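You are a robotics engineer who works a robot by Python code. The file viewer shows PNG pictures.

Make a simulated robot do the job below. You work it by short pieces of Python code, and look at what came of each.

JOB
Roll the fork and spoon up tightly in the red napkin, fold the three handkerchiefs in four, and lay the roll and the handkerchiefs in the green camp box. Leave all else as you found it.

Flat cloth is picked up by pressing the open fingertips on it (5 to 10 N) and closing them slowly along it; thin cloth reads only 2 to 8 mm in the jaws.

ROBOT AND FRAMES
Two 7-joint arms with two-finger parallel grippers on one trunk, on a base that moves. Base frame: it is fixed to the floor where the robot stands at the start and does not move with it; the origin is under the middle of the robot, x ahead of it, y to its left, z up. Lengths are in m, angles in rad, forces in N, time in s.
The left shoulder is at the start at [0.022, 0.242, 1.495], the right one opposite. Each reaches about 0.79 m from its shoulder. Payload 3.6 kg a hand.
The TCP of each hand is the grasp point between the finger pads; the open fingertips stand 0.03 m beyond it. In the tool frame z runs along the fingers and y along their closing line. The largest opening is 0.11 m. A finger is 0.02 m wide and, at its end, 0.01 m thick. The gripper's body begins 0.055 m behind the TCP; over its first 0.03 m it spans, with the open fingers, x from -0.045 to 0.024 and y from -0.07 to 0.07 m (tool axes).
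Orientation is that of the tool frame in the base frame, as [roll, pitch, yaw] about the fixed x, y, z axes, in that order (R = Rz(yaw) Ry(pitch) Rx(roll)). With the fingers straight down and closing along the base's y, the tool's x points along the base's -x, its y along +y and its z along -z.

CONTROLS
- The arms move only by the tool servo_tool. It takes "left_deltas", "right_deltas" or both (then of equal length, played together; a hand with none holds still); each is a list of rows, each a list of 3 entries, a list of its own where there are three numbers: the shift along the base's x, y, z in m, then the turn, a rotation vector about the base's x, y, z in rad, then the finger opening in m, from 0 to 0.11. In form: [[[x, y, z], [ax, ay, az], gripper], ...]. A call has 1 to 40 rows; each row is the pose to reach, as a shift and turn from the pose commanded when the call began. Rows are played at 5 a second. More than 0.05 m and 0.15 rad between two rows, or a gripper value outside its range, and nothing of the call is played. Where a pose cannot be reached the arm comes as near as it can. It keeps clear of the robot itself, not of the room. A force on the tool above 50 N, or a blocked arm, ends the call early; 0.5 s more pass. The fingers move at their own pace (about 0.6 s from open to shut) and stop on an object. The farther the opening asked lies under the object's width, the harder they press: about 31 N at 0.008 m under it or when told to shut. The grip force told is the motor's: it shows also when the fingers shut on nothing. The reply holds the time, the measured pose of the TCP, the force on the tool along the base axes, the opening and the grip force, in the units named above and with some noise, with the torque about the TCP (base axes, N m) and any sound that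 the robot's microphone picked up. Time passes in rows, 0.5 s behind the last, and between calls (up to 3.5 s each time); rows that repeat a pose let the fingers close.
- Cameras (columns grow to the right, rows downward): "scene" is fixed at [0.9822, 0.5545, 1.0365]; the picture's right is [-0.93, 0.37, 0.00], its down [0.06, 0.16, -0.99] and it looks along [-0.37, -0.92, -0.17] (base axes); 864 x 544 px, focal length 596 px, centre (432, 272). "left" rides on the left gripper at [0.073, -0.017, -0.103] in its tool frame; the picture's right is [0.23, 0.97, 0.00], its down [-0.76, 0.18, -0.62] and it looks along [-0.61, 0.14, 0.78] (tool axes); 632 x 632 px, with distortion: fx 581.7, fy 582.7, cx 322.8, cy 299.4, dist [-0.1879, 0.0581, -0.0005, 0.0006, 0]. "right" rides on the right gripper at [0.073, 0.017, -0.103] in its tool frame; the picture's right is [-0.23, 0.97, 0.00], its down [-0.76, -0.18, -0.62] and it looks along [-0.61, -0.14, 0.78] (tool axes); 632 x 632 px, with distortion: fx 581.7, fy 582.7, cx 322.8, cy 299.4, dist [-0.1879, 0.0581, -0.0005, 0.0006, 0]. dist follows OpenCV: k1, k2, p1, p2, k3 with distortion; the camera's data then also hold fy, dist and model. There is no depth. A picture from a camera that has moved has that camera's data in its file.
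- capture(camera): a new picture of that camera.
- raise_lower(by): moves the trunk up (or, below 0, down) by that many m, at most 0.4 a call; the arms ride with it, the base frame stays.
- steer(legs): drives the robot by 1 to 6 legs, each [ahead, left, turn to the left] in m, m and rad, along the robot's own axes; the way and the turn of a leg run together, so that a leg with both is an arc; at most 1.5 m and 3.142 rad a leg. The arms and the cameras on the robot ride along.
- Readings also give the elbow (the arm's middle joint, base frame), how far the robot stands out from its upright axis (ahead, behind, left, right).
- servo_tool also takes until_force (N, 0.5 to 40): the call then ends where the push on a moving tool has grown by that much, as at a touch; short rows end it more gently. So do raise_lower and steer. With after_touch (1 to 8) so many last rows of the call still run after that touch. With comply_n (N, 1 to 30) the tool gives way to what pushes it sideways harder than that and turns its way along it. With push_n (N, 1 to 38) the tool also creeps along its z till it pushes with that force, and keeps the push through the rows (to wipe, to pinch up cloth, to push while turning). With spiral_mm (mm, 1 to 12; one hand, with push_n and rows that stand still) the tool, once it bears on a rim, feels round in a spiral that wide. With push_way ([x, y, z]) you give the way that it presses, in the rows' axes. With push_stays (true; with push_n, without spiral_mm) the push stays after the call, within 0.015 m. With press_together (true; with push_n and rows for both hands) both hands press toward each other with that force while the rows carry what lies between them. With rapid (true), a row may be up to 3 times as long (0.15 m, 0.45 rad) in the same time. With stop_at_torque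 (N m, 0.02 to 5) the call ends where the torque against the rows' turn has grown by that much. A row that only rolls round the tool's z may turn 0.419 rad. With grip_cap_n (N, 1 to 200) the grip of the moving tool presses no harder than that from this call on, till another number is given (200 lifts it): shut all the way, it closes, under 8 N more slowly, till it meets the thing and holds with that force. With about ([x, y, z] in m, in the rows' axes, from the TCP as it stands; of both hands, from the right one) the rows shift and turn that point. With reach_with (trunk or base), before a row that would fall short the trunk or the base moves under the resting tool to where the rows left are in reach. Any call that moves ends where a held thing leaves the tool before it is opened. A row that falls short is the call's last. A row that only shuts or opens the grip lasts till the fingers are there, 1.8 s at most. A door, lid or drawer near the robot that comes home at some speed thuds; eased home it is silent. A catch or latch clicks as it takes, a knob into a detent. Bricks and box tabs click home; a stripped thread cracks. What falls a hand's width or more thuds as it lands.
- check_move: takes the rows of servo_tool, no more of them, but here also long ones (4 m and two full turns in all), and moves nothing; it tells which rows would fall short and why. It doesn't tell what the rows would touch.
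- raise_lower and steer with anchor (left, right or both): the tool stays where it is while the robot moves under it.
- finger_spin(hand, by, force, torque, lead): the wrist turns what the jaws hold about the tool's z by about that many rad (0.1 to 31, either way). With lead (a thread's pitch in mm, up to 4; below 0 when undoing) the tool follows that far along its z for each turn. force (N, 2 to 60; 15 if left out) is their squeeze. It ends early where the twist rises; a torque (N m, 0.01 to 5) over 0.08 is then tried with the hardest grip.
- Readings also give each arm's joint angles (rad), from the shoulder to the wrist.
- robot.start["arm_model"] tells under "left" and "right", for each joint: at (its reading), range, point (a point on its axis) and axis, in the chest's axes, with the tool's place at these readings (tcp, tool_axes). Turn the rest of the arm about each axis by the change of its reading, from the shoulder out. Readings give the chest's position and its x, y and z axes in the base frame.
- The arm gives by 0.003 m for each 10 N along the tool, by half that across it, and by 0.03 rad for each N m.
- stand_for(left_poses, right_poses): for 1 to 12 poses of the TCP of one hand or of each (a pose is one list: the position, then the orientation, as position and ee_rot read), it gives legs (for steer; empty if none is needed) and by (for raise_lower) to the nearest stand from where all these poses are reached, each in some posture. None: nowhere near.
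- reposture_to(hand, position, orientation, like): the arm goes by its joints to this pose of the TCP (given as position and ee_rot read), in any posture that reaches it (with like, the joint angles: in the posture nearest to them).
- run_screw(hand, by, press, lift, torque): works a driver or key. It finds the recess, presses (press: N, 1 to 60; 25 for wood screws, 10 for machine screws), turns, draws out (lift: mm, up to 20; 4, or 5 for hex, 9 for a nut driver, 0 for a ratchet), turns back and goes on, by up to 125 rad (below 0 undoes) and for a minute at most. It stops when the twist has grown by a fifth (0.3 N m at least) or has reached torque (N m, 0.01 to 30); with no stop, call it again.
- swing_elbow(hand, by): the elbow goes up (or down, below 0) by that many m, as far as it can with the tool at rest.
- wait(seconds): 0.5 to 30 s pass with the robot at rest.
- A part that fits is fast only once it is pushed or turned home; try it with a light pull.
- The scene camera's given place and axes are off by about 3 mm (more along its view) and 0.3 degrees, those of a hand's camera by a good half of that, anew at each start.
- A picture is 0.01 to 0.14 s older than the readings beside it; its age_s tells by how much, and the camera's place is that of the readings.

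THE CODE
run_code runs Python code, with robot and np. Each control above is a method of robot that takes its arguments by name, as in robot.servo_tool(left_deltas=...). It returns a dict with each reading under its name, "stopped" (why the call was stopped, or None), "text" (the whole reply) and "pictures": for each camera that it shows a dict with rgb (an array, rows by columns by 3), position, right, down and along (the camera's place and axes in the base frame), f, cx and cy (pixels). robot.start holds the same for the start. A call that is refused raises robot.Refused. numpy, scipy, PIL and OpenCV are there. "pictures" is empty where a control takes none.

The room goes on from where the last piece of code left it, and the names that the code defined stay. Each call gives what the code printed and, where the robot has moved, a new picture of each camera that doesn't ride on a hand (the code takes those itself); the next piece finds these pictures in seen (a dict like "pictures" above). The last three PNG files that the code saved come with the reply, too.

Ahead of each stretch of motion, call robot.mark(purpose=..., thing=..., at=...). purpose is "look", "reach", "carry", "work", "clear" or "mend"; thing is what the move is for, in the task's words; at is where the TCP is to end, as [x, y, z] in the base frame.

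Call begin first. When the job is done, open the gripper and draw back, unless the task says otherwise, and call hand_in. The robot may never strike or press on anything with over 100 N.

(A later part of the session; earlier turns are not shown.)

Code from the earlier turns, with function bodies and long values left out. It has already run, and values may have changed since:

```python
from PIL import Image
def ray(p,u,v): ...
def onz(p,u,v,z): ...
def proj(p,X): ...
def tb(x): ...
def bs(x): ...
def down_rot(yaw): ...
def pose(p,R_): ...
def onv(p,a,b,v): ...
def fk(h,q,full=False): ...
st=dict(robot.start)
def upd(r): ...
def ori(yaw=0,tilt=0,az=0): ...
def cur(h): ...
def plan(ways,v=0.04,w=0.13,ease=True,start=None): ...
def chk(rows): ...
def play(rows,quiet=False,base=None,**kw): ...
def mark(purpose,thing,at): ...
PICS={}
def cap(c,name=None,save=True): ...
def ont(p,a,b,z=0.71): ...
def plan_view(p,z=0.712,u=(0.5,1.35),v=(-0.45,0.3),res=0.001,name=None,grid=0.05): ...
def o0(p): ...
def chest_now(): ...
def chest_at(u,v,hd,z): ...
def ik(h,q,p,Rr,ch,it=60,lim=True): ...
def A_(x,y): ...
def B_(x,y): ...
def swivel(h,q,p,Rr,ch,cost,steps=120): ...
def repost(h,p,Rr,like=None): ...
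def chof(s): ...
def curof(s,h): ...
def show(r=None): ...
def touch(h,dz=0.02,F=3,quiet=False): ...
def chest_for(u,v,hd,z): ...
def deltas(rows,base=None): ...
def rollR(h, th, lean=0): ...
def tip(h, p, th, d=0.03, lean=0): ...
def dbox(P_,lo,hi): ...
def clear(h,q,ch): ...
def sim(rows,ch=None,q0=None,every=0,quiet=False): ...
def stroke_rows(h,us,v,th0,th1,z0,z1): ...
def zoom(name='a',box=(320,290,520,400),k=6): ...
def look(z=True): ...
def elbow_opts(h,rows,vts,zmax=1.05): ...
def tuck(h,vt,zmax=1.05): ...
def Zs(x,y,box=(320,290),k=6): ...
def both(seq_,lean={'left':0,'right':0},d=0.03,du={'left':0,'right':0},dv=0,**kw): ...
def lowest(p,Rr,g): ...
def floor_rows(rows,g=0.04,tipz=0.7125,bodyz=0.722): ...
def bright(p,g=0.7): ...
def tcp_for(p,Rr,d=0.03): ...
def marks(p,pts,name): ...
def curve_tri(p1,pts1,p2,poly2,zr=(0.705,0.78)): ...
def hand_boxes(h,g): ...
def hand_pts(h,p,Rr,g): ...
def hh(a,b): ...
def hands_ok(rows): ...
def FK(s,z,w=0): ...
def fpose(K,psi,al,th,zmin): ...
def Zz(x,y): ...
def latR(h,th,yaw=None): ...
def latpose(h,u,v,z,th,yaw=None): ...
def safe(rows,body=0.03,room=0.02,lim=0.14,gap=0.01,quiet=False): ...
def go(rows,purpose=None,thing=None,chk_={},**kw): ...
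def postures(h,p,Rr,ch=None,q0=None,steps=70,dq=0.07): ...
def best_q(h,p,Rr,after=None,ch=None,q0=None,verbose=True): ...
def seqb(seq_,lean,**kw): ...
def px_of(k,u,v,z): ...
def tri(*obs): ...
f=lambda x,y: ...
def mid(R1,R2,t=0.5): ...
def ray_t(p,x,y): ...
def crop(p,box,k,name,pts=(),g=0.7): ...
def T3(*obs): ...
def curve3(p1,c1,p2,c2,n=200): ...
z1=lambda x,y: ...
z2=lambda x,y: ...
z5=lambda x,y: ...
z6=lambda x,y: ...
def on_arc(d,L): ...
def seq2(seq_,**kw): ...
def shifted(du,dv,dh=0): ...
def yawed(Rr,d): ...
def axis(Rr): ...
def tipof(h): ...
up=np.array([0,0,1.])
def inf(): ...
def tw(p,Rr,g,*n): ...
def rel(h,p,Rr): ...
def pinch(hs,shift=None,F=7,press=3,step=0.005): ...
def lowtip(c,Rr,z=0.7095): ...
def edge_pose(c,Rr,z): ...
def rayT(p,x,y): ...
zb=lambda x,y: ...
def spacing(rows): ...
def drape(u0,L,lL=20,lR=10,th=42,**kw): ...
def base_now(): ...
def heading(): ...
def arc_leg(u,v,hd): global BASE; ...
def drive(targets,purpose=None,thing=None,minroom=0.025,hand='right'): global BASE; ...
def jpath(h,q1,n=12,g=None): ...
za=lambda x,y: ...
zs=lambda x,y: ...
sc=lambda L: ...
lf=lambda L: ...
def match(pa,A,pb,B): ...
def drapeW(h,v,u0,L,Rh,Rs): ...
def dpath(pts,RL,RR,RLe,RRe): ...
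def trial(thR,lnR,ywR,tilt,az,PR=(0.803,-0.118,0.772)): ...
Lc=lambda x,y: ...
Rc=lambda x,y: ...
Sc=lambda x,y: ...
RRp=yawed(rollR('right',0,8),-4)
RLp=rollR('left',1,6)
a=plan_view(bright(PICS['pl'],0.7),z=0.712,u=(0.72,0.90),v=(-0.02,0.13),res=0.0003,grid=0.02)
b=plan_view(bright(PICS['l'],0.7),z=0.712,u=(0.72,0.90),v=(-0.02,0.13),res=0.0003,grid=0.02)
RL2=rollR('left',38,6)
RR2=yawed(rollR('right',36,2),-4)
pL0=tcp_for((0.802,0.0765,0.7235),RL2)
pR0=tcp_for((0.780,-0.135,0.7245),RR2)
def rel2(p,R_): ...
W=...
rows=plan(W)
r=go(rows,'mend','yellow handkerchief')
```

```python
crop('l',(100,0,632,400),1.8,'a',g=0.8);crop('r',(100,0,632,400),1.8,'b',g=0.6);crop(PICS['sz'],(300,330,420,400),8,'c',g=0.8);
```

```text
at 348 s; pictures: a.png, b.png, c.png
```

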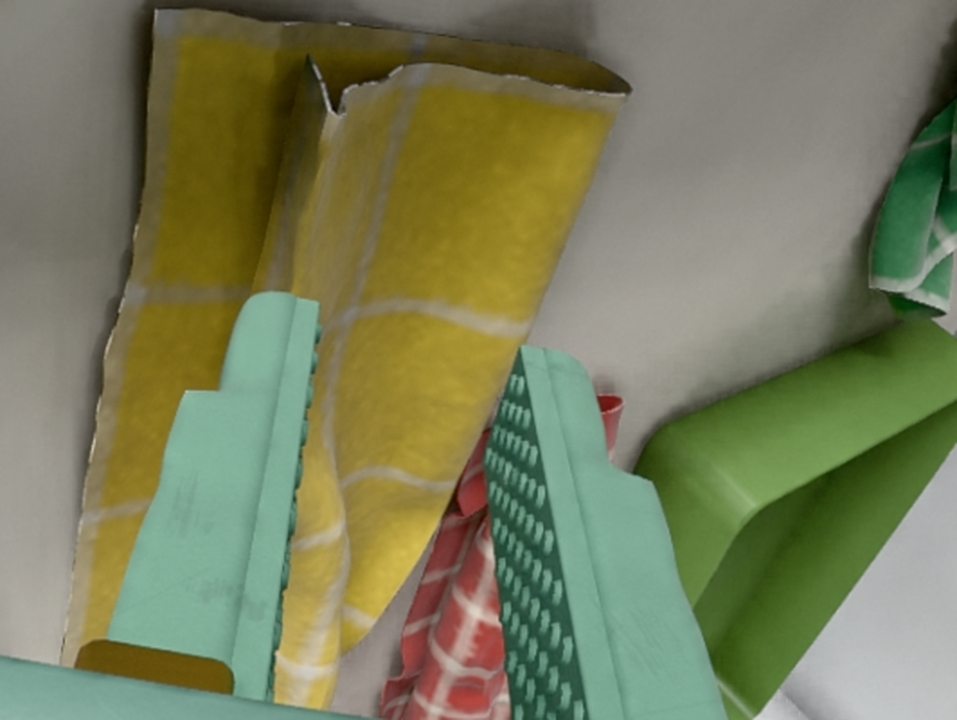

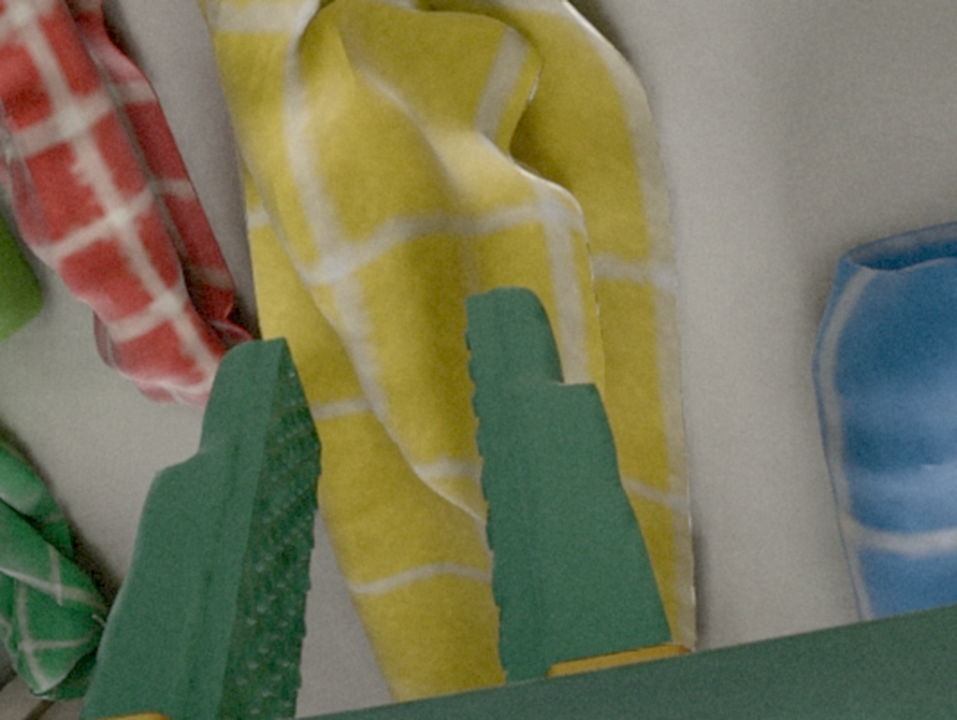

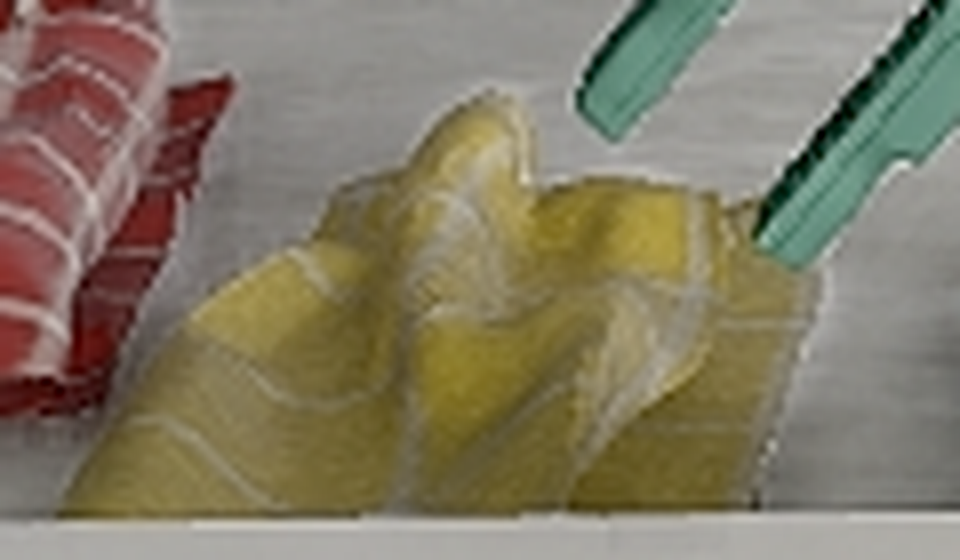

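```python
drive([(0.322,-0.024,4)])
ch,s=drive.ch,drive.s
RLq=rollR('left',0,6);RRq=yawed(rollR('right',0,6),-4)
W={'left':[(edge_pose((0.812,0.07),RLq,0.75),RLq,0.036),(edge_pose((0.825,0.07),RLq,0.712),RLq,0.036)],'right':[(edge_pose((0.822,-0.14),RRq,0.755),RRq,0.06),(edge_pose((0.822,-0.14),RRq,0.712),RRq,0.06)]}
rows=plan(W,start=s);q1=sim(rows,ch)
# F1 pinch and far drape
RF=ori(190,34,10)
st2={h:rows[h][-1][:2] for h in rows}
RLa2=yawed(rollR('left',0,50),-10)
Wr=[tw((0.83,-0.09,0.78),ori(100,15,30),0.04),tw((0.86,0.02,0.78),ori(120,25,20),0.031),(edge_pose((0.885,0.082),RF,0.75),RF,0.031),(edge_pose((0.885,0.082),RF,0.7125),RF,0.031)]
rr=plan({'right':Wr},start=st2);q2=sim(rr,ch,q1)
for lR,lL in((25,5),(20,10)):
  for h,v,ln in(('right',0.002,lR),('left',0.098,lL)):
    Rh=rollR(h,45,ln);ph=tcp_for((0.87,v,0.98),Rh)
    q0=ik(h,np.array([0.6,0.0,-0.4,2.0,0.6,-2.0,-0.4]) if h=='right' else np.array([1.02,0.52,-1.0,1.97,1.1,-1.65,-0.08]),ph,Rh,ch)[0]
    print(h,ln,end=' ');best_q(h,ph,Rh,after=drapeW(h,v,0.905,0.235,Rh,Rh),ch=ch,q0=q0)
```

```text
legs [[0.108, -0.011, 0.018]] arm room {'left': 0.101, 'right': 0.057} hand room 0.071 tips {'left': array([0.876, 0.077, 0.79 ]), 'right': array([ 0.865, -0.115,  0.795])}
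left q [ 0.8   0.05 -0.85  1.    1.13 -1.7  -0.48] err 0.0000 elbow [0.58  0.227 0.985] room 0.100 body 0.107 limit 0.45
right q [ 0.5  -0.02 -0.24  1.27  0.81 -1.97 -0.54] err 0.0000 elbow [ 0.545 -0.239  0.939] room 0.063 body 0.071 limit 0.33
right q [ 0.89 -0.22 -1.25  0.69  0.43 -1.06 -1.78] err 0.0000 elbow [ 0.61  -0.152  1.01 ] room 0.089 body 0.061 limit 0.18
right 25 best (array([ 0.59,  0.07, -0.57,  1.97,  0.74, -1.73, -0.44]), array([ 0.566, -0.258,  0.95 ]), array([0.075, 0.089, 0.44 , 0.   ]))
left 5 best (array([ 0.7 ,  0.25, -0.66,  2.02,  0.82, -1.97, -0.26]), array([0.551, 0.291, 0.972]), array([0.077, 0.117, 0.498, 0.   ]))
right 20 best (array([ 0.58, -0.01, -0.57,  1.96,  0.65, -1.84, -0.41]), array([ 0.562, -0.234,  0.948]), array([0.087, 0.083, 0.396, 0.   ]))
left 10 best (array([ 0.7 ,  0.31, -0.65,  2.03,  0.88, -1.86, -0.31]), array([0.548, 0.312, 0.977]), array([0.072, 0.119, 0.486, 0.   ]))
at 348 s; pictures: none, as the robot has not moved
```

```python
r=drive([(0.322,-0.024,4)],'reach','yellow handkerchief')
if r:
    W={'left':[(edge_pose((0.806,0.07),RLq,0.752),RLq,0.036)],'right':[(edge_pose((0.82,-0.14),RRq,0.76),RRq,0.062)]}
    r=go(plan(W),'mend','yellow handkerchief')
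    look(False);plan_view(bright(PICS['l'],0.7),z=0.714,u=(0.70,0.94),v=(-0.1,0.16),res=0.0003,name='a',grid=0.02);plan_view(bright(PICS['r'],0.6),z=0.714,u=(0.70,0.94),v=(-0.22,0.04),res=0.0003,name='b',grid=0.02);zoom('c',(280,260,520,400),4)
```

```text
legs [[0.108, -0.011, 0.018]] arm room {'left': 0.101, 'right': 0.057} hand room 0.071 tips {'left': array([0.876, 0.077, 0.79 ]), 'right': array([ 0.865, -0.115,  0.795])}
l [0.8539 0.0788 0.8135] z [ 0.62 -0.09 -0.78] x [ 0.04  1.   -0.08] w 0.027 g 0.0 F [0.1 0.  0.3] elb [0.528 0.298 0.962] q [ 0.65  0.29 -0.96  1.57  0.52 -1.35 -0.29]
r [ 0.8436 -0.115   0.8193] z [ 0.59  0.   -0.81] x [-0.03 -1.   -0.03] w 0.0243 g 0.0 F [ 0.6  0.5 -0.2] elb [ 0.495 -0.276  0.919] q [ 0.35  0.11 -0.52  1.71  0.32 -1.59 -0.44]
t 350.3 base [ 0.32  -0.027] 4.1 chest [ 0.363 -0.024  1.219] cx [ 0.99   0.071 -0.121]
left q [ 0.77  0.11 -0.84  1.24  1.23 -1.9  -0.3 ] err 0.0000 elbow [0.568 0.248 0.98 ] room 0.103 body 0.116 limit 0.52
right q [ 0.51 -0.07 -0.17  1.41  0.88 -2.22 -0.44] err 0.0000 elbow [ 0.541 -0.225  0.94 ] room 0.064 body 0.072 limit 0.33
hands gap 0.105 (row 0), lowest body z 0.814, room 0.075
  >> left joints allow a turn about the tool's z of: [2.793, -3.316]
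  >> right joints allow a turn about the tool's z of: [0.698, -2.793]
l [0.8054 0.0631 0.7834] z [ 0.   -0.11 -0.99] x [ 0.    0.99 -0.11] w 0.0371 g 0.1 F [-0.2 -0.1  0.2] elb [0.567 0.247 0.98 ] q [ 0.77  0.12 -0.84  1.24  1.24 -1.91 -0.3 ]
r [ 0.8201 -0.1331  0.7911] z [ 0.01  0.1  -0.99] x [-0.07 -0.99 -0.1 ] w 0.0622 g 0.0 F [-0.4  0.   0.1] elb [ 0.541 -0.224  0.941] q [ 0.51 -0.08 -0.17  1.41  0.88 -2.22 -0.44]
t 352.1 base [ 0.32  -0.027] 4.1 chest [ 0.362 -0.024  1.219] cx [ 0.99   0.071 -0.12 ]
at 352 s; pictures: scene, a.png, b.png, c.png
```

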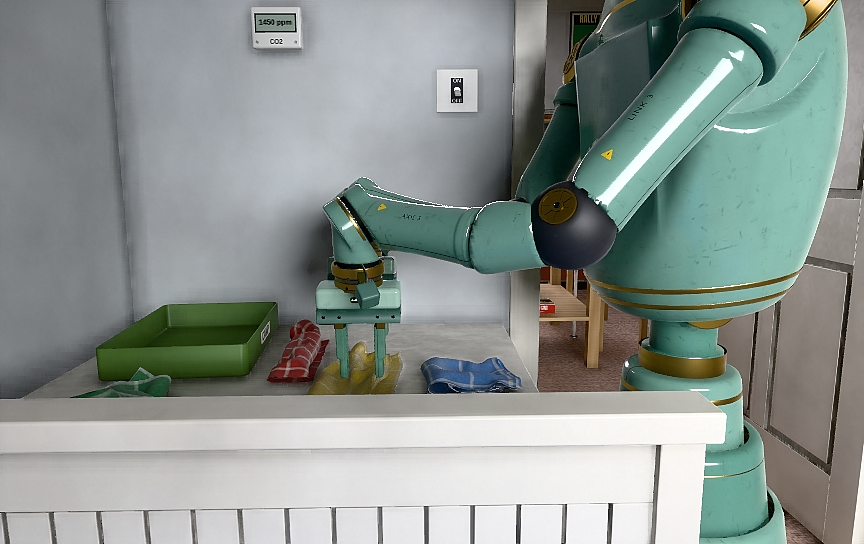

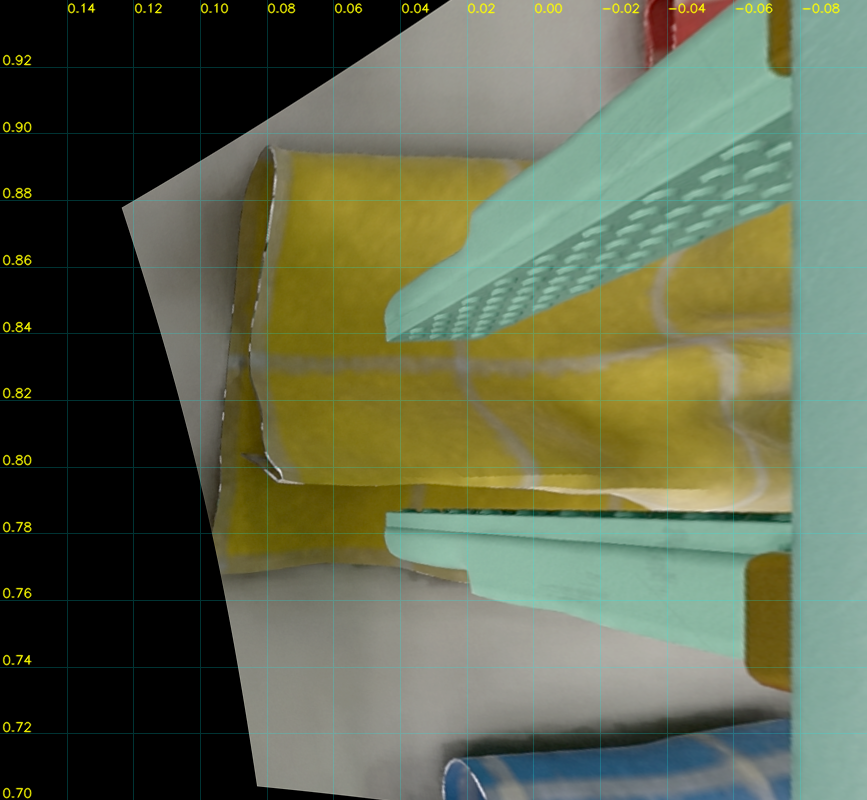

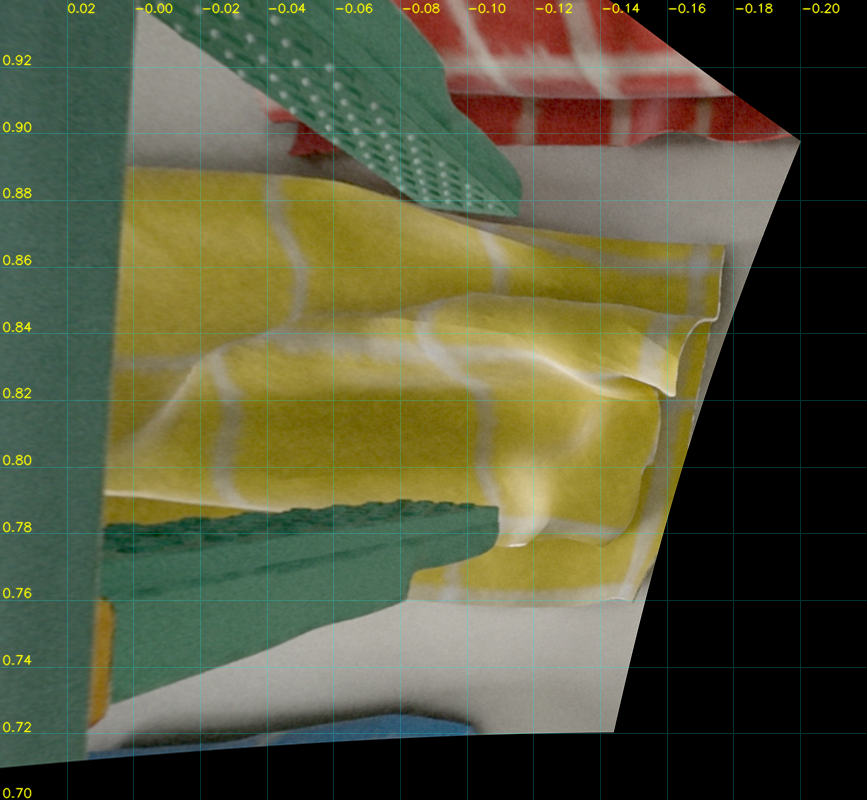

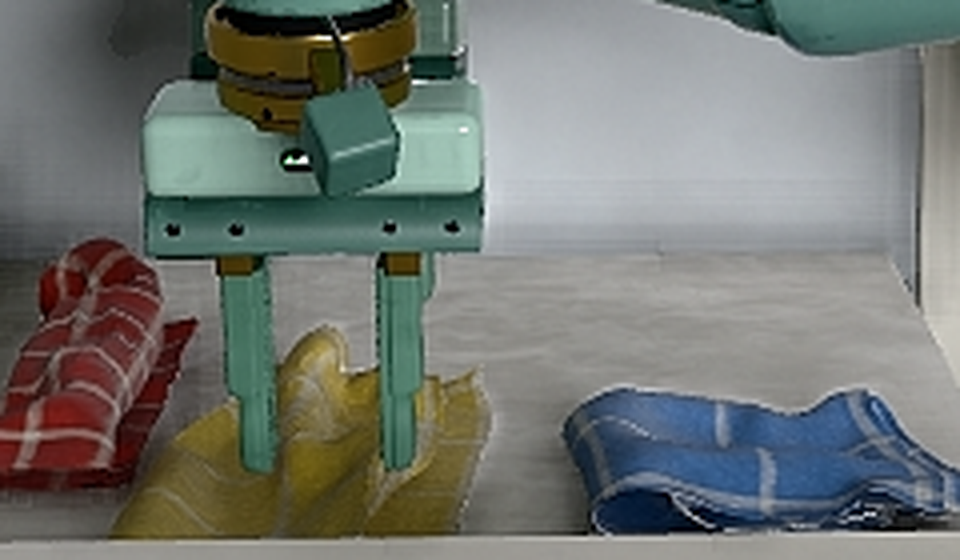

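```python
RRq=yawed(rollR('right',0,1),-4);RLq=rollR('left',0,6)
W={'left':[tw((0.799,0.062,0.735),RLq,0.03,2),tw((0.799,0.062,0.7185),RLq,0.026,2)],'right':[tw((0.8235,-0.118,0.745),RRq,0.067,2),tw((0.8235,-0.118,0.7135),RRq,0.067,2)]}
r=go(plan(W),'mend','yellow handkerchief')
if r:
    p,R_=cur('right');n=7
    rows={'right':[(p,R_,0.067)]*2+[(p+np.array([-0.006,0,0])*k/n,R_,0.067+0.04*k/n) for k in range(1,n+1)]}
    r=go(rows,'mend','yellow handkerchief',push_n=5,push_way=[0,0,-1])
    look(False);plan_view(bright(PICS['l'],0.7),z=0.714,u=(0.70,0.94),v=(-0.1,0.16),res=0.0003,name='a',grid=0.02);plan_view(bright(PICS['r'],0.6),z=0.714,u=(0.70,0.94),v=(-0.22,0.04),res=0.0003,name='b',grid=0.02);zoom('c',(280,260,520,400),4)
```

```text
left q [ 0.74  0.11 -0.86  1.16  1.15 -1.77 -0.39] err 0.0002 elbow [0.56  0.244 0.973] room 0.111 body 0.111 limit 0.51
right q [ 0.56 -0.06 -0.3   1.19  0.74 -1.98 -0.48] err 0.0000 elbow [ 0.553 -0.225  0.947] room 0.090 body 0.071 limit 0.31
hands gap 0.096 (row 2), lowest body z 0.798, room 0.062
  >> left joints allow a turn about the tool's z of: [2.618, -3.142]
  >> right joints allow a turn about the tool's z of: [1.047, -2.793]
l [0.7988 0.0656 0.7479] z [-0.   -0.11 -0.99] x [ 0.    0.99 -0.11] w 0.0262 g 0.1 F [-0.1 -0.   0.4] elb [0.56  0.245 0.973] q [ 0.74  0.11 -0.86  1.16  1.16 -1.77 -0.39]
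r [ 0.8233 -0.1188  0.743 ] z [ 0.01  0.02 -1.  ] x [-0.07 -1.   -0.02] w 0.0673 g 0.0 F [-0.4 -0.   0.2] elb [ 0.552 -0.226  0.946] q [ 0.55 -0.06 -0.3   1.2   0.74 -1.97 -0.48]
t 353.4 base [ 0.32  -0.027] 4.1 chest [ 0.362 -0.024  1.219] cx [ 0.99   0.071 -0.12 ]
right q [ 0.53 -0.06 -0.3   1.23  0.74 -1.99 -0.47] err 0.0000 elbow [ 0.546 -0.227  0.943] room 0.090 body 0.075 limit 0.35
hands gap 0.097 (row 0), lowest body z 0.797, room 0.192
  >> right joints allow a turn about the tool's z of: [1.047, -2.793]
l [0.7987 0.0657 0.7479] z [ 0.   -0.11 -0.99] x [ 0.    0.99 -0.11] w 0.0262 g 0.0 F [ 0.  -0.1  0.6] elb [0.56  0.245 0.973] q [ 0.74  0.11 -0.86  1.16  1.16 -1.77 -0.39]
r [ 0.8183 -0.1186  0.7403] z [-0.01  0.02 -1.  ] x [-0.07 -1.   -0.02] w 0.1073 g 0.0 F [ 0.9 -0.1  4.4] elb [ 0.549 -0.226  0.945] q [ 0.54 -0.06 -0.3   1.2   0.74 -1.98 -0.48]
t 355.6 base [ 0.32  -0.027] 4.1 chest [ 0.362 -0.024  1.219] cx [ 0.99   0.071 -0.12 ]
at 356 s; pictures: scene, a.png, b.png, c.png
```

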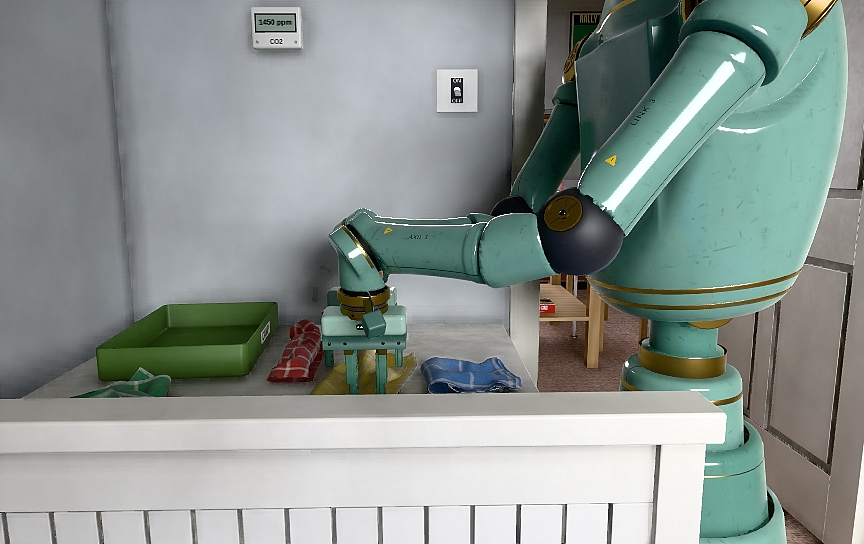

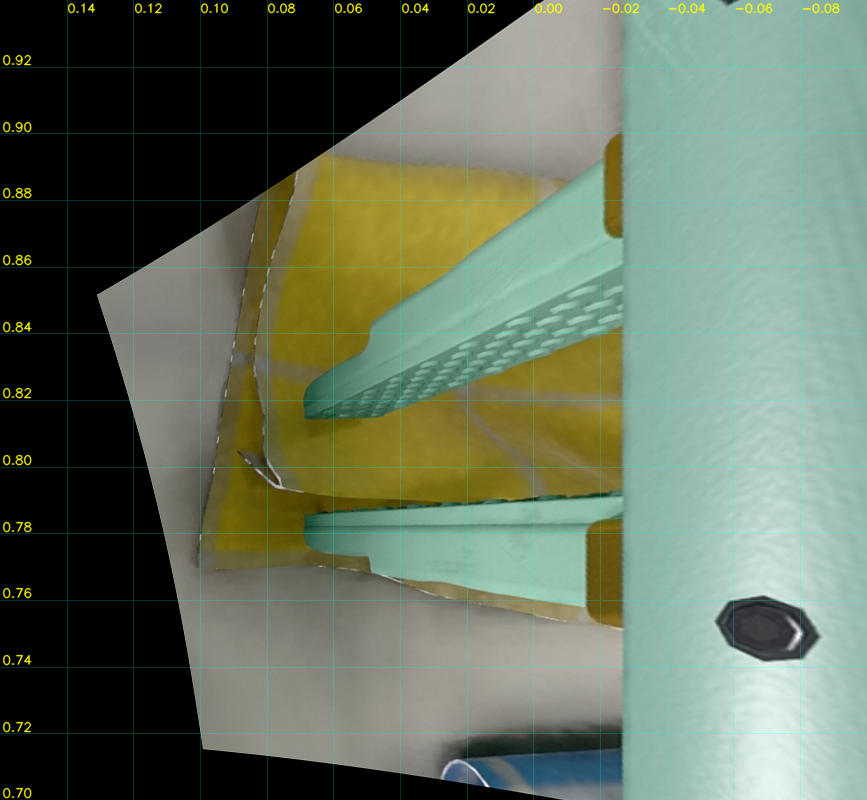

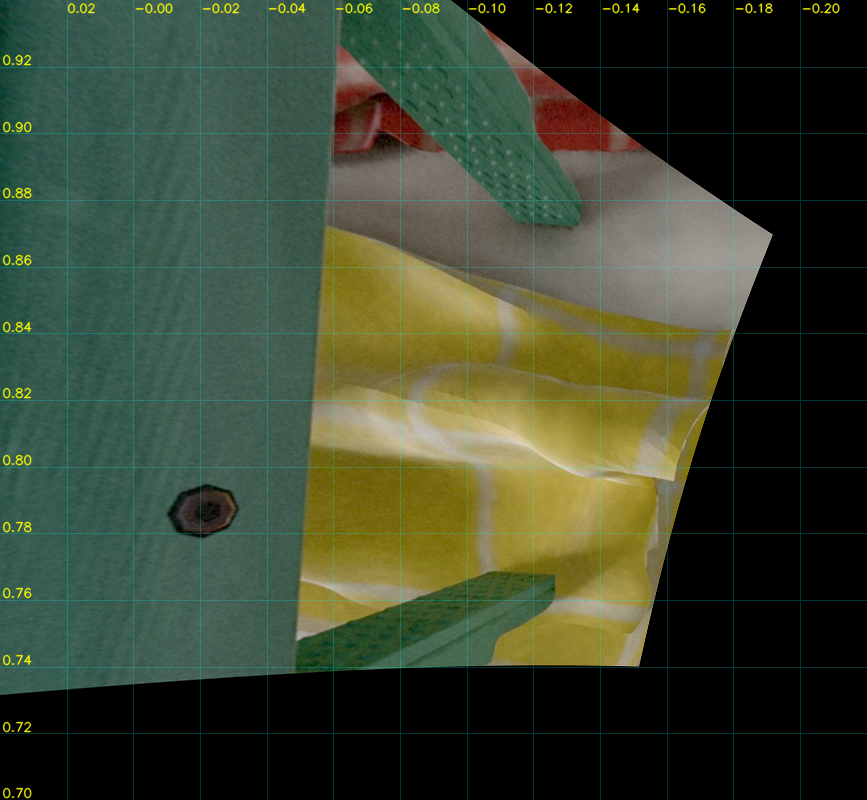

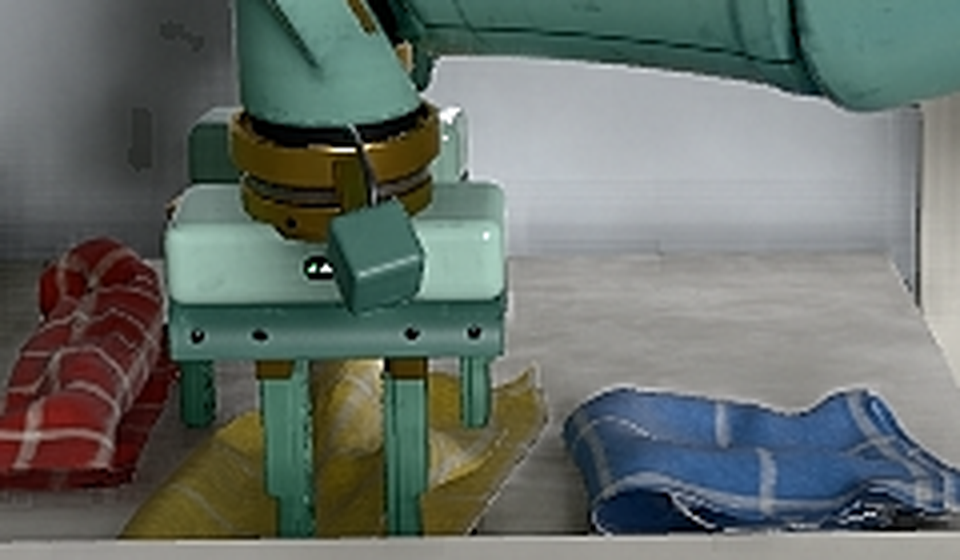

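```python
print([k for k in st if 'right' in k]);print(r['text'])
```

```text
['right_position', 'right_ee_rot', 'right_contact_force', 'right_torque', 'right_width', 'right_grasp_force', 'right_joint angles', 'right_elbow', "right joints allow a turn about the tool's z of", 'the right forearm leant on something, up to 24 N', 'the right forearm leant on something, up to 4 N', 'stopped in row 4 (right hand)', 'right_mean force', 'stopped in row 6 (right hand)', 'stopped in row 2 (right hand)', 'the right forearm leant on something, up to 33 N', 'stopped in row 1 (right hand)']
t: 355.6
left_position: [0.7711, -0.2182, 0.7479]
left_ee_rot: [-3.142, 0.107, 1.211]
left_contact_force: [0.0, -0.1, 0.6]
left_torque: [0.04, -0.01, 0.01]
left_width: 0.0262
left_grasp_force: 0.0
left_joint angles: [0.737, 0.108, -0.862, 1.164, 1.157, -1.773, -0.391]
left_elbow: [0.6101, 0.0331, 0.9731]
right_position: [0.7249, -0.3977, 0.7403]
right_ee_rot: [3.135, 0.019, -1.995]
right_contact_force: [0.8, -0.4, 4.4]
right_torque: [0.05, 0.18, 0.03]
right_width: 0.1073
right_grasp_force: 0.0
right_joint angles: [0.541, -0.058, -0.3, 1.203, 0.742, -1.981, -0.478]
right_elbow: [0.435, -0.4039, 0.9453]
right joints allow a turn about the tool's z of: [1.047, -2.793]
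trunk travel left (down, up): [-0.333, 0.43]
robot x, y, heading: [0.29, -0.1373, -0.286]
stands out: [0.56, 0.33, 0.33, 0.3]
chest position: [0.331, -0.1489, 1.2194]
chest axes: [[0.9523, -0.2805, -0.1201], [0.2825, 0.9593, 0.0], [0.1152, -0.0339, 0.9928]]
stops so far: 2
at 356 s; pictures: none, as the robot has not moved
```

```python
RRq=yawed(rollR('right',-0.9,1),-4)
pl,_=cur('left');pr,_=cur('right')
W={'left':[(pl+[-0.002,0,0],RLq,0.012,2),(pl+[-0.003,0,0],RLq,0.0,3),(pl+[-0.010,0.002,0.002],RLq,0.0,2),(pl+[-0.021,0.004,0.001],RLq,0.0,2)],
   'right':[(pr+[0,0,0.012],RRq,0.10,2),tw((0.808,-0.103,0.744),RRq,0.066,3),tw((0.807,-0.102,0.728),RRq,0.063,2),tw((0.8065,-0.102,0.7135),RRq,0.063,2)]}
r=go(plan(W),'mend','yellow handkerchief')
if r:
    t0=tb(st['right_torque']);p,R_=cur('right')
    r=go({'right':[(p,R_,0.063)]*3},push_n=8,push_way=[0,0,-1]);print(t0,tb(st['right_torque']))
    look(False);plan_view(bright(PICS['l'],0.7),z=0.714,u=(0.70,0.94),v=(-0.1,0.16),res=0.0003,name='a',grid=0.02);plan_view(bright(PICS['r'],0.6),z=0.714,u=(0.70,0.94),v=(-0.22,0.04),res=0.0003,name='b',grid=0.02);zoom('c',(280,260,520,400),4)
```

```text
left q [ 0.68  0.16 -0.87  1.29  1.17 -1.82 -0.33] err 0.0001 elbow [0.544 0.258 0.963] room 0.102 body 0.112 limit 0.51
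right q [ 0.52 -0.09 -0.31  1.23  0.74 -2.02 -0.43] err 0.0002 elbow [ 0.542 -0.216  0.942] room 0.090 body 0.062 limit 0.28
hands gap 0.082 (row 6), lowest body z 0.797, room 0.059
  >> left joints allow a turn about the tool's z of: [2.793, -2.967]
  >> right joints allow a turn about the tool's z of: [0.698, -2.793]
l [0.7781 0.0688 0.7489] z [-0.  -0.1 -1. ] x [-0.   1.  -0.1] w 0.0024 g 6.1 F [ 0.  -0.4  0.3] elb [0.544 0.257 0.964] q [ 0.68  0.15 -0.87  1.28  1.17 -1.83 -0.32]
r [ 0.8065 -0.1029  0.7415] z [-0.01  0.02 -1.  ] x [-0.08 -1.   -0.02] w 0.0632 g 0.1 F [-0.4  0.3  0.4] elb [ 0.539 -0.217  0.941] q [ 0.51 -0.09 -0.31  1.24  0.73 -2.01 -0.43]
t 357.9 base [ 0.32  -0.027] 4.1 chest [ 0.362 -0.024  1.219] cx [ 0.99   0.071 -0.12 ]
right q [ 0.51 -0.09 -0.31  1.24  0.73 -2.   -0.43] err 0.0000 elbow [ 0.54  -0.217  0.941] room 0.090 body 0.067 limit 0.32
hands gap 0.084 (row 0), lowest body z 0.796, room 0.208
  >> right joints allow a turn about the tool's z of: [0.698, -2.793]
l [0.7776 0.0689 0.7491] z [-0.  -0.1 -1. ] x [-0.   1.  -0.1] w 0.0024 g 6.5 F [ 0.1 -0.2  0.5] elb [0.544 0.257 0.964] q [ 0.68  0.15 -0.87  1.28  1.17 -1.83 -0.32]
r [ 0.8063 -0.1026  0.7403] z [-0.    0.02 -1.  ] x [-0.08 -1.   -0.02] w 0.0632 g 0.1 F [-2.4 -0.5  9.2] elb [ 0.54  -0.218  0.942] q [ 0.51 -0.09 -0.32  1.23  0.72 -2.   -0.44]
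t 358.6 base [ 0.32  -0.027] 4.1 chest [ 0.361 -0.024  1.219] cx [ 0.99   0.071 -0.119]
[-0.014 -0.048  0.02 ] [-0.078 -0.019  0.   ]
at 359 s; pictures: scene, a.png, b.png, c.png
```

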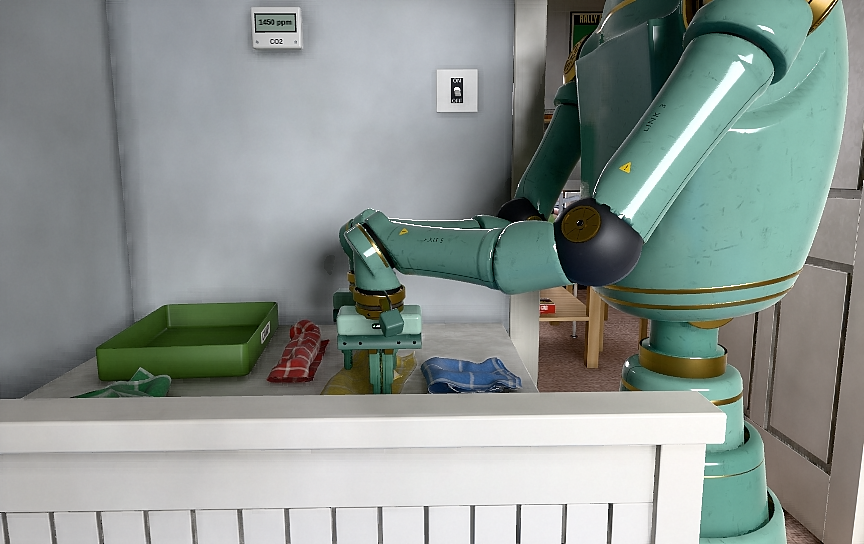

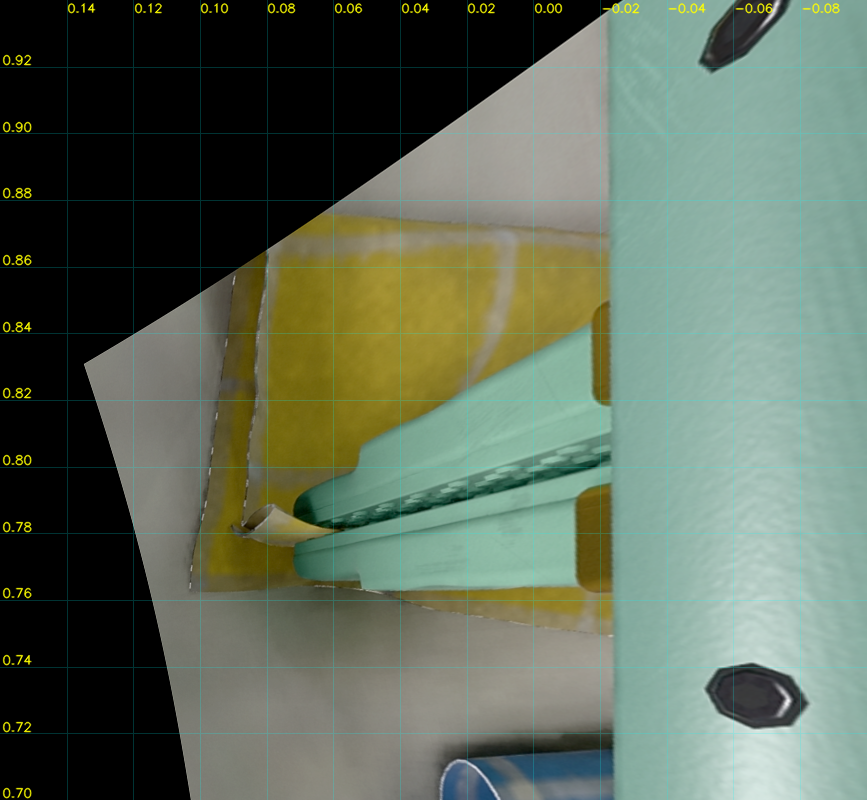

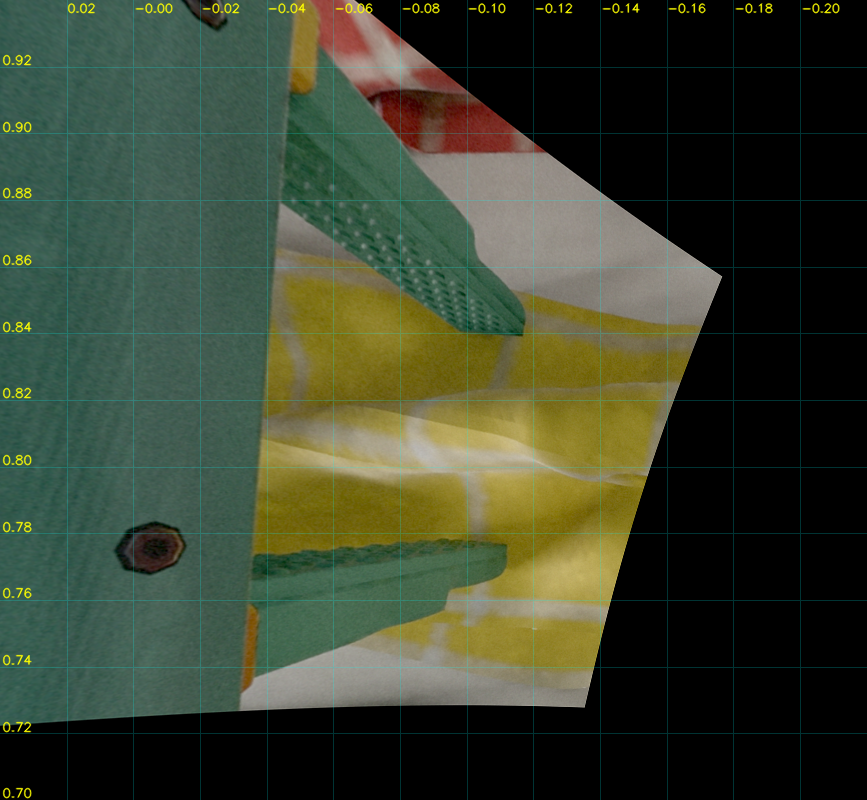

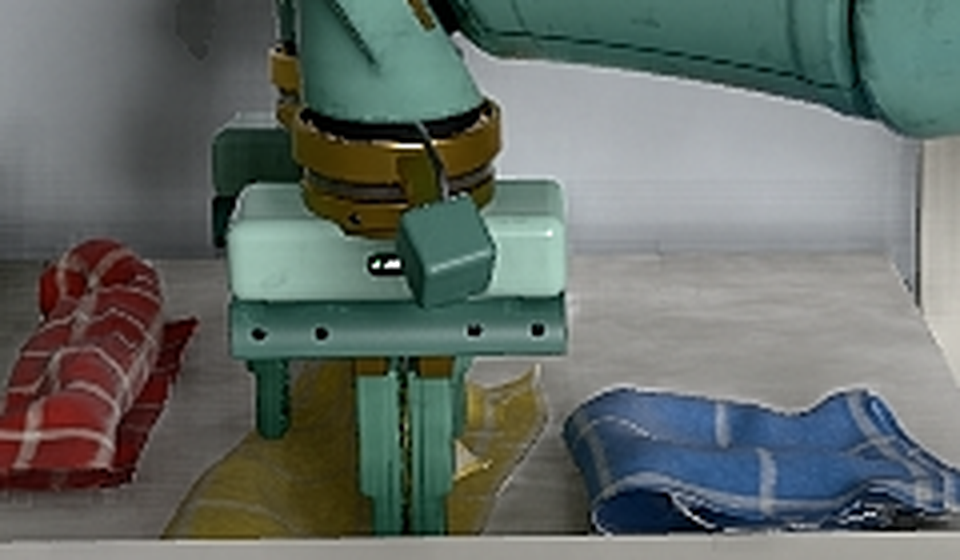

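```python
p,R_=cur('right');n=8;R_=RRq
rows={'right':[(p+np.array([-0.001,0,0])*k/n,R_,0.063+0.04*k/n) for k in range(1,n+1)]}
rows={'right':[(a_,cur('right')[1],g_) for a_,_,g_ in rows['right']]}
r=go(rows,'mend','yellow handkerchief',push_n=8,push_way=[0,0,-1]);print(tb(st['right_torque']))
look(False);plan_view(bright(PICS['l'],0.7),z=0.714,u=(0.70,0.94),v=(-0.1,0.16),res=0.0003,name='a',grid=0.02);plan_view(bright(PICS['r'],0.6),z=0.714,u=(0.70,0.94),v=(-0.22,0.04),res=0.0003,name='b',grid=0.02);zoom('c',(280,260,520,400),4);
```

```text
right q [ 0.51 -0.09 -0.32  1.24  0.72 -2.   -0.43] err 0.0001 elbow [ 0.539 -0.217  0.941] room 0.090 body 0.067 limit 0.32
hands gap 0.083 (row 7), lowest body z 0.794, room 0.209
  >> right joints allow a turn about the tool's z of: [0.698, -2.793]
l [0.7778 0.0689 0.7492] z [-0.  -0.1 -1. ] x [-0.   1.  -0.1] w 0.0024 g 5.8 F [-0.  -0.2 -0.1] elb [0.544 0.257 0.964] q [ 0.68  0.15 -0.87  1.28  1.17 -1.83 -0.32]
r [ 0.8061 -0.1025  0.7401] z [-0.01  0.02 -1.  ] x [-0.08 -1.   -0.02] w 0.1023 g 0.0 F [ 0.5 -0.8  8.3] elb [ 0.54  -0.218  0.942] q [ 0.52 -0.09 -0.31  1.23  0.73 -2.   -0.44]
t 361.2 base [ 0.32  -0.027] 4.1 chest [ 0.362 -0.024  1.219] cx [ 0.99   0.071 -0.12 ]
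[-0.036  0.125  0.04 ]
at 361 s; pictures: scene, a.png, b.png, c.png
```

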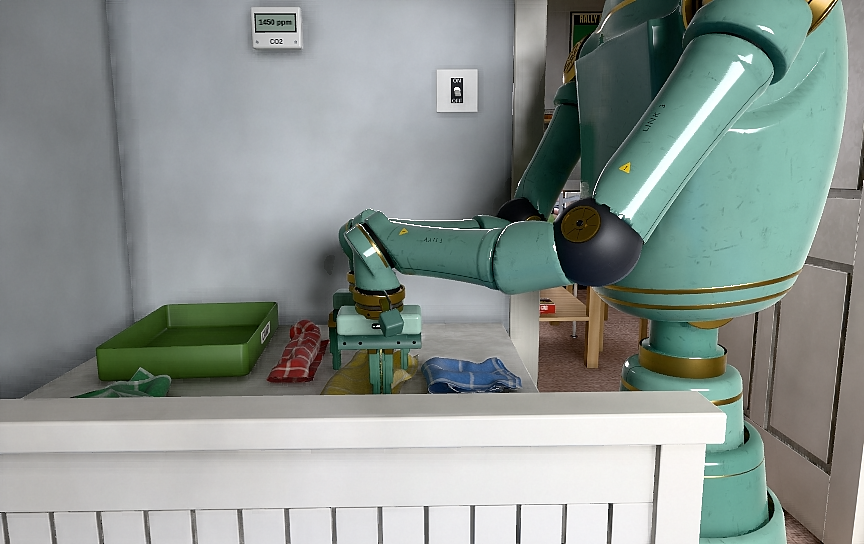

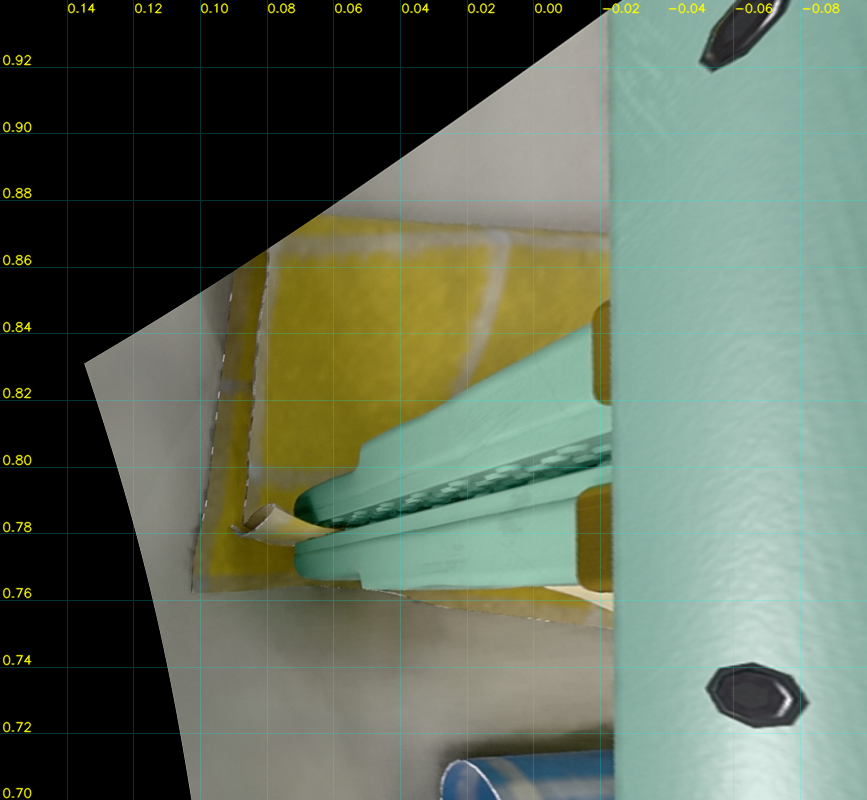

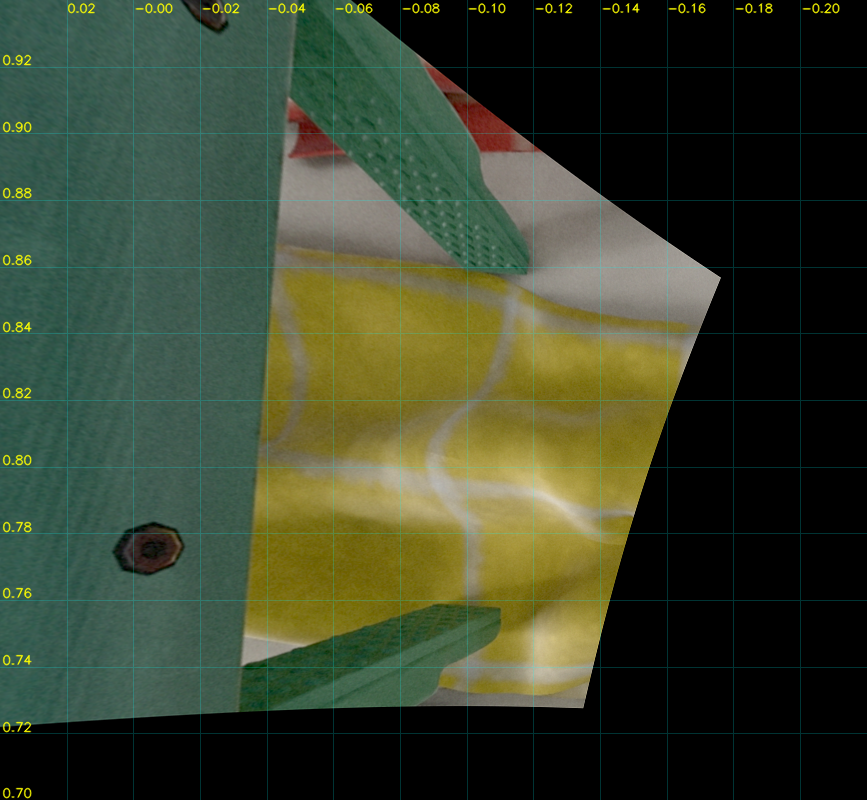

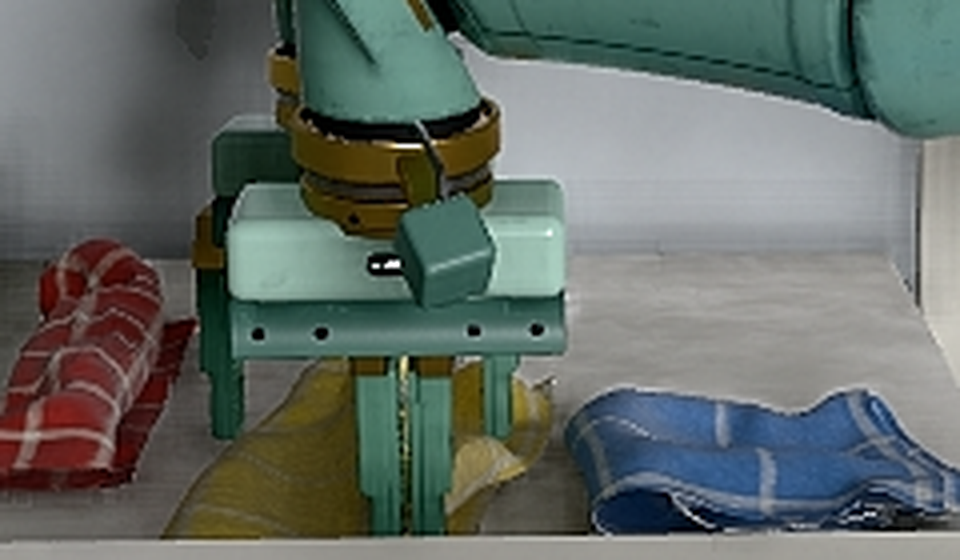

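```python
pl,Rl=cur('left');pr,Rr_=cur('right')
RF=ori(190,34,10);RLa2=yawed(rollR('left',0,50),-10)
WL=[(pl+[0.003,0,0.002],Rl,0.02,2),(pl+[0.003,0.003,0.035],Rl,0.024,2),tw((0.765,0.13,0.84),mid(Rl,RLa2,0.45),0.035),tw((0.74,0.185,0.89),mid(Rl,RLa2,0.85),0.04),tw((0.735,0.19,0.895),RLa2,0.04),tw((0.735,0.19,0.895),RLa2,0.04)]
WR=[(pr+[0,0,0.012],Rr_,0.10,2),(pr+[0.003,0.003,0.045],Rr_,0.09,2),tw((0.83,-0.06,0.775),ori(96,12,20),0.06),tw((0.855,0.01,0.78),ori(112,24,18),0.04),tw((0.868,0.06,0.775),ori(155,31,12),0.034),(edge_pose((0.862,0.083),RF,0.755),RF,0.033)]
rows=plan({'left':WL,'right':WR},w=0.14);print(len(rows['left']));safe(rows)
```

```text
21
left q [ 0.54  0.63 -0.35  1.6   2.29 -2.06 -0.67] err 0.0001 elbow [0.482 0.404 0.993] room 0.103 body 0.114 limit 0.55
right q [ 0.87 -0.12 -1.24  1.02  0.52 -1.34 -1.67] err 0.0001 elbow [ 0.61  -0.184  1.   ] room 0.090 body 0.059 limit 0.26
hands gap 0.048 (row 20), lowest body z 0.798, room 0.061
at 361 s; pictures: none, as the robot has not moved
```

```python
r=go(rows,'reach','yellow handkerchief')
if r:
    look(False);plan_view(bright(PICS['l'],0.7),z=0.714,u=(0.70,0.94),v=(-0.2,0.16),res=0.0004,name='a',grid=0.02);plan_view(bright(PICS['r'],0.6),z=0.714,u=(0.70,0.94),v=(-0.1,0.16),res=0.0003,name='b',grid=0.02);zoom('c',(280,260,520,400),4)
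```

```text
left q [ 0.54  0.63 -0.35  1.6   2.29 -2.06 -0.67] err 0.0001 elbow [0.482 0.404 0.993] room 0.103 body 0.114 limit 0.55
right q [ 0.87 -0.12 -1.24  1.02  0.52 -1.34 -1.67] err 0.0001 elbow [ 0.61  -0.184  1.   ] room 0.090 body 0.059 limit 0.26
hands gap 0.048 (row 20), lowest body z 0.798, room 0.061
  >> left joints allow a turn about the tool's z of: [2.793, -4.189]
  >> right joints allow a turn about the tool's z of: [1.571, -1.745]
l [0.7395 0.2129 0.9139] z [-0.13 -0.76 -0.64] x [ 0.11  0.63 -0.77] w 0.0382 g 0.1 F [0.  0.2 0.2] elb [0.482 0.407 0.995] q [ 0.55  0.64 -0.36  1.6   2.3  -2.04 -0.68]
r [0.8534 0.0813 0.7819] z [ 0.54  0.1  -0.83] x [0.82 0.15 0.55] w 0.0343 g 0.0 F [0.3 0.4 0.1] elb [ 0.609 -0.186  0.997] q [ 0.86 -0.11 -1.23  1.03  0.52 -1.33 -1.68]
t 365.8 base [ 0.32  -0.027] 4.1 chest [ 0.363 -0.024  1.219] cx [ 0.99   0.071 -0.121]
at 366 s; pictures: scene, a.png, b.png, c.png
```

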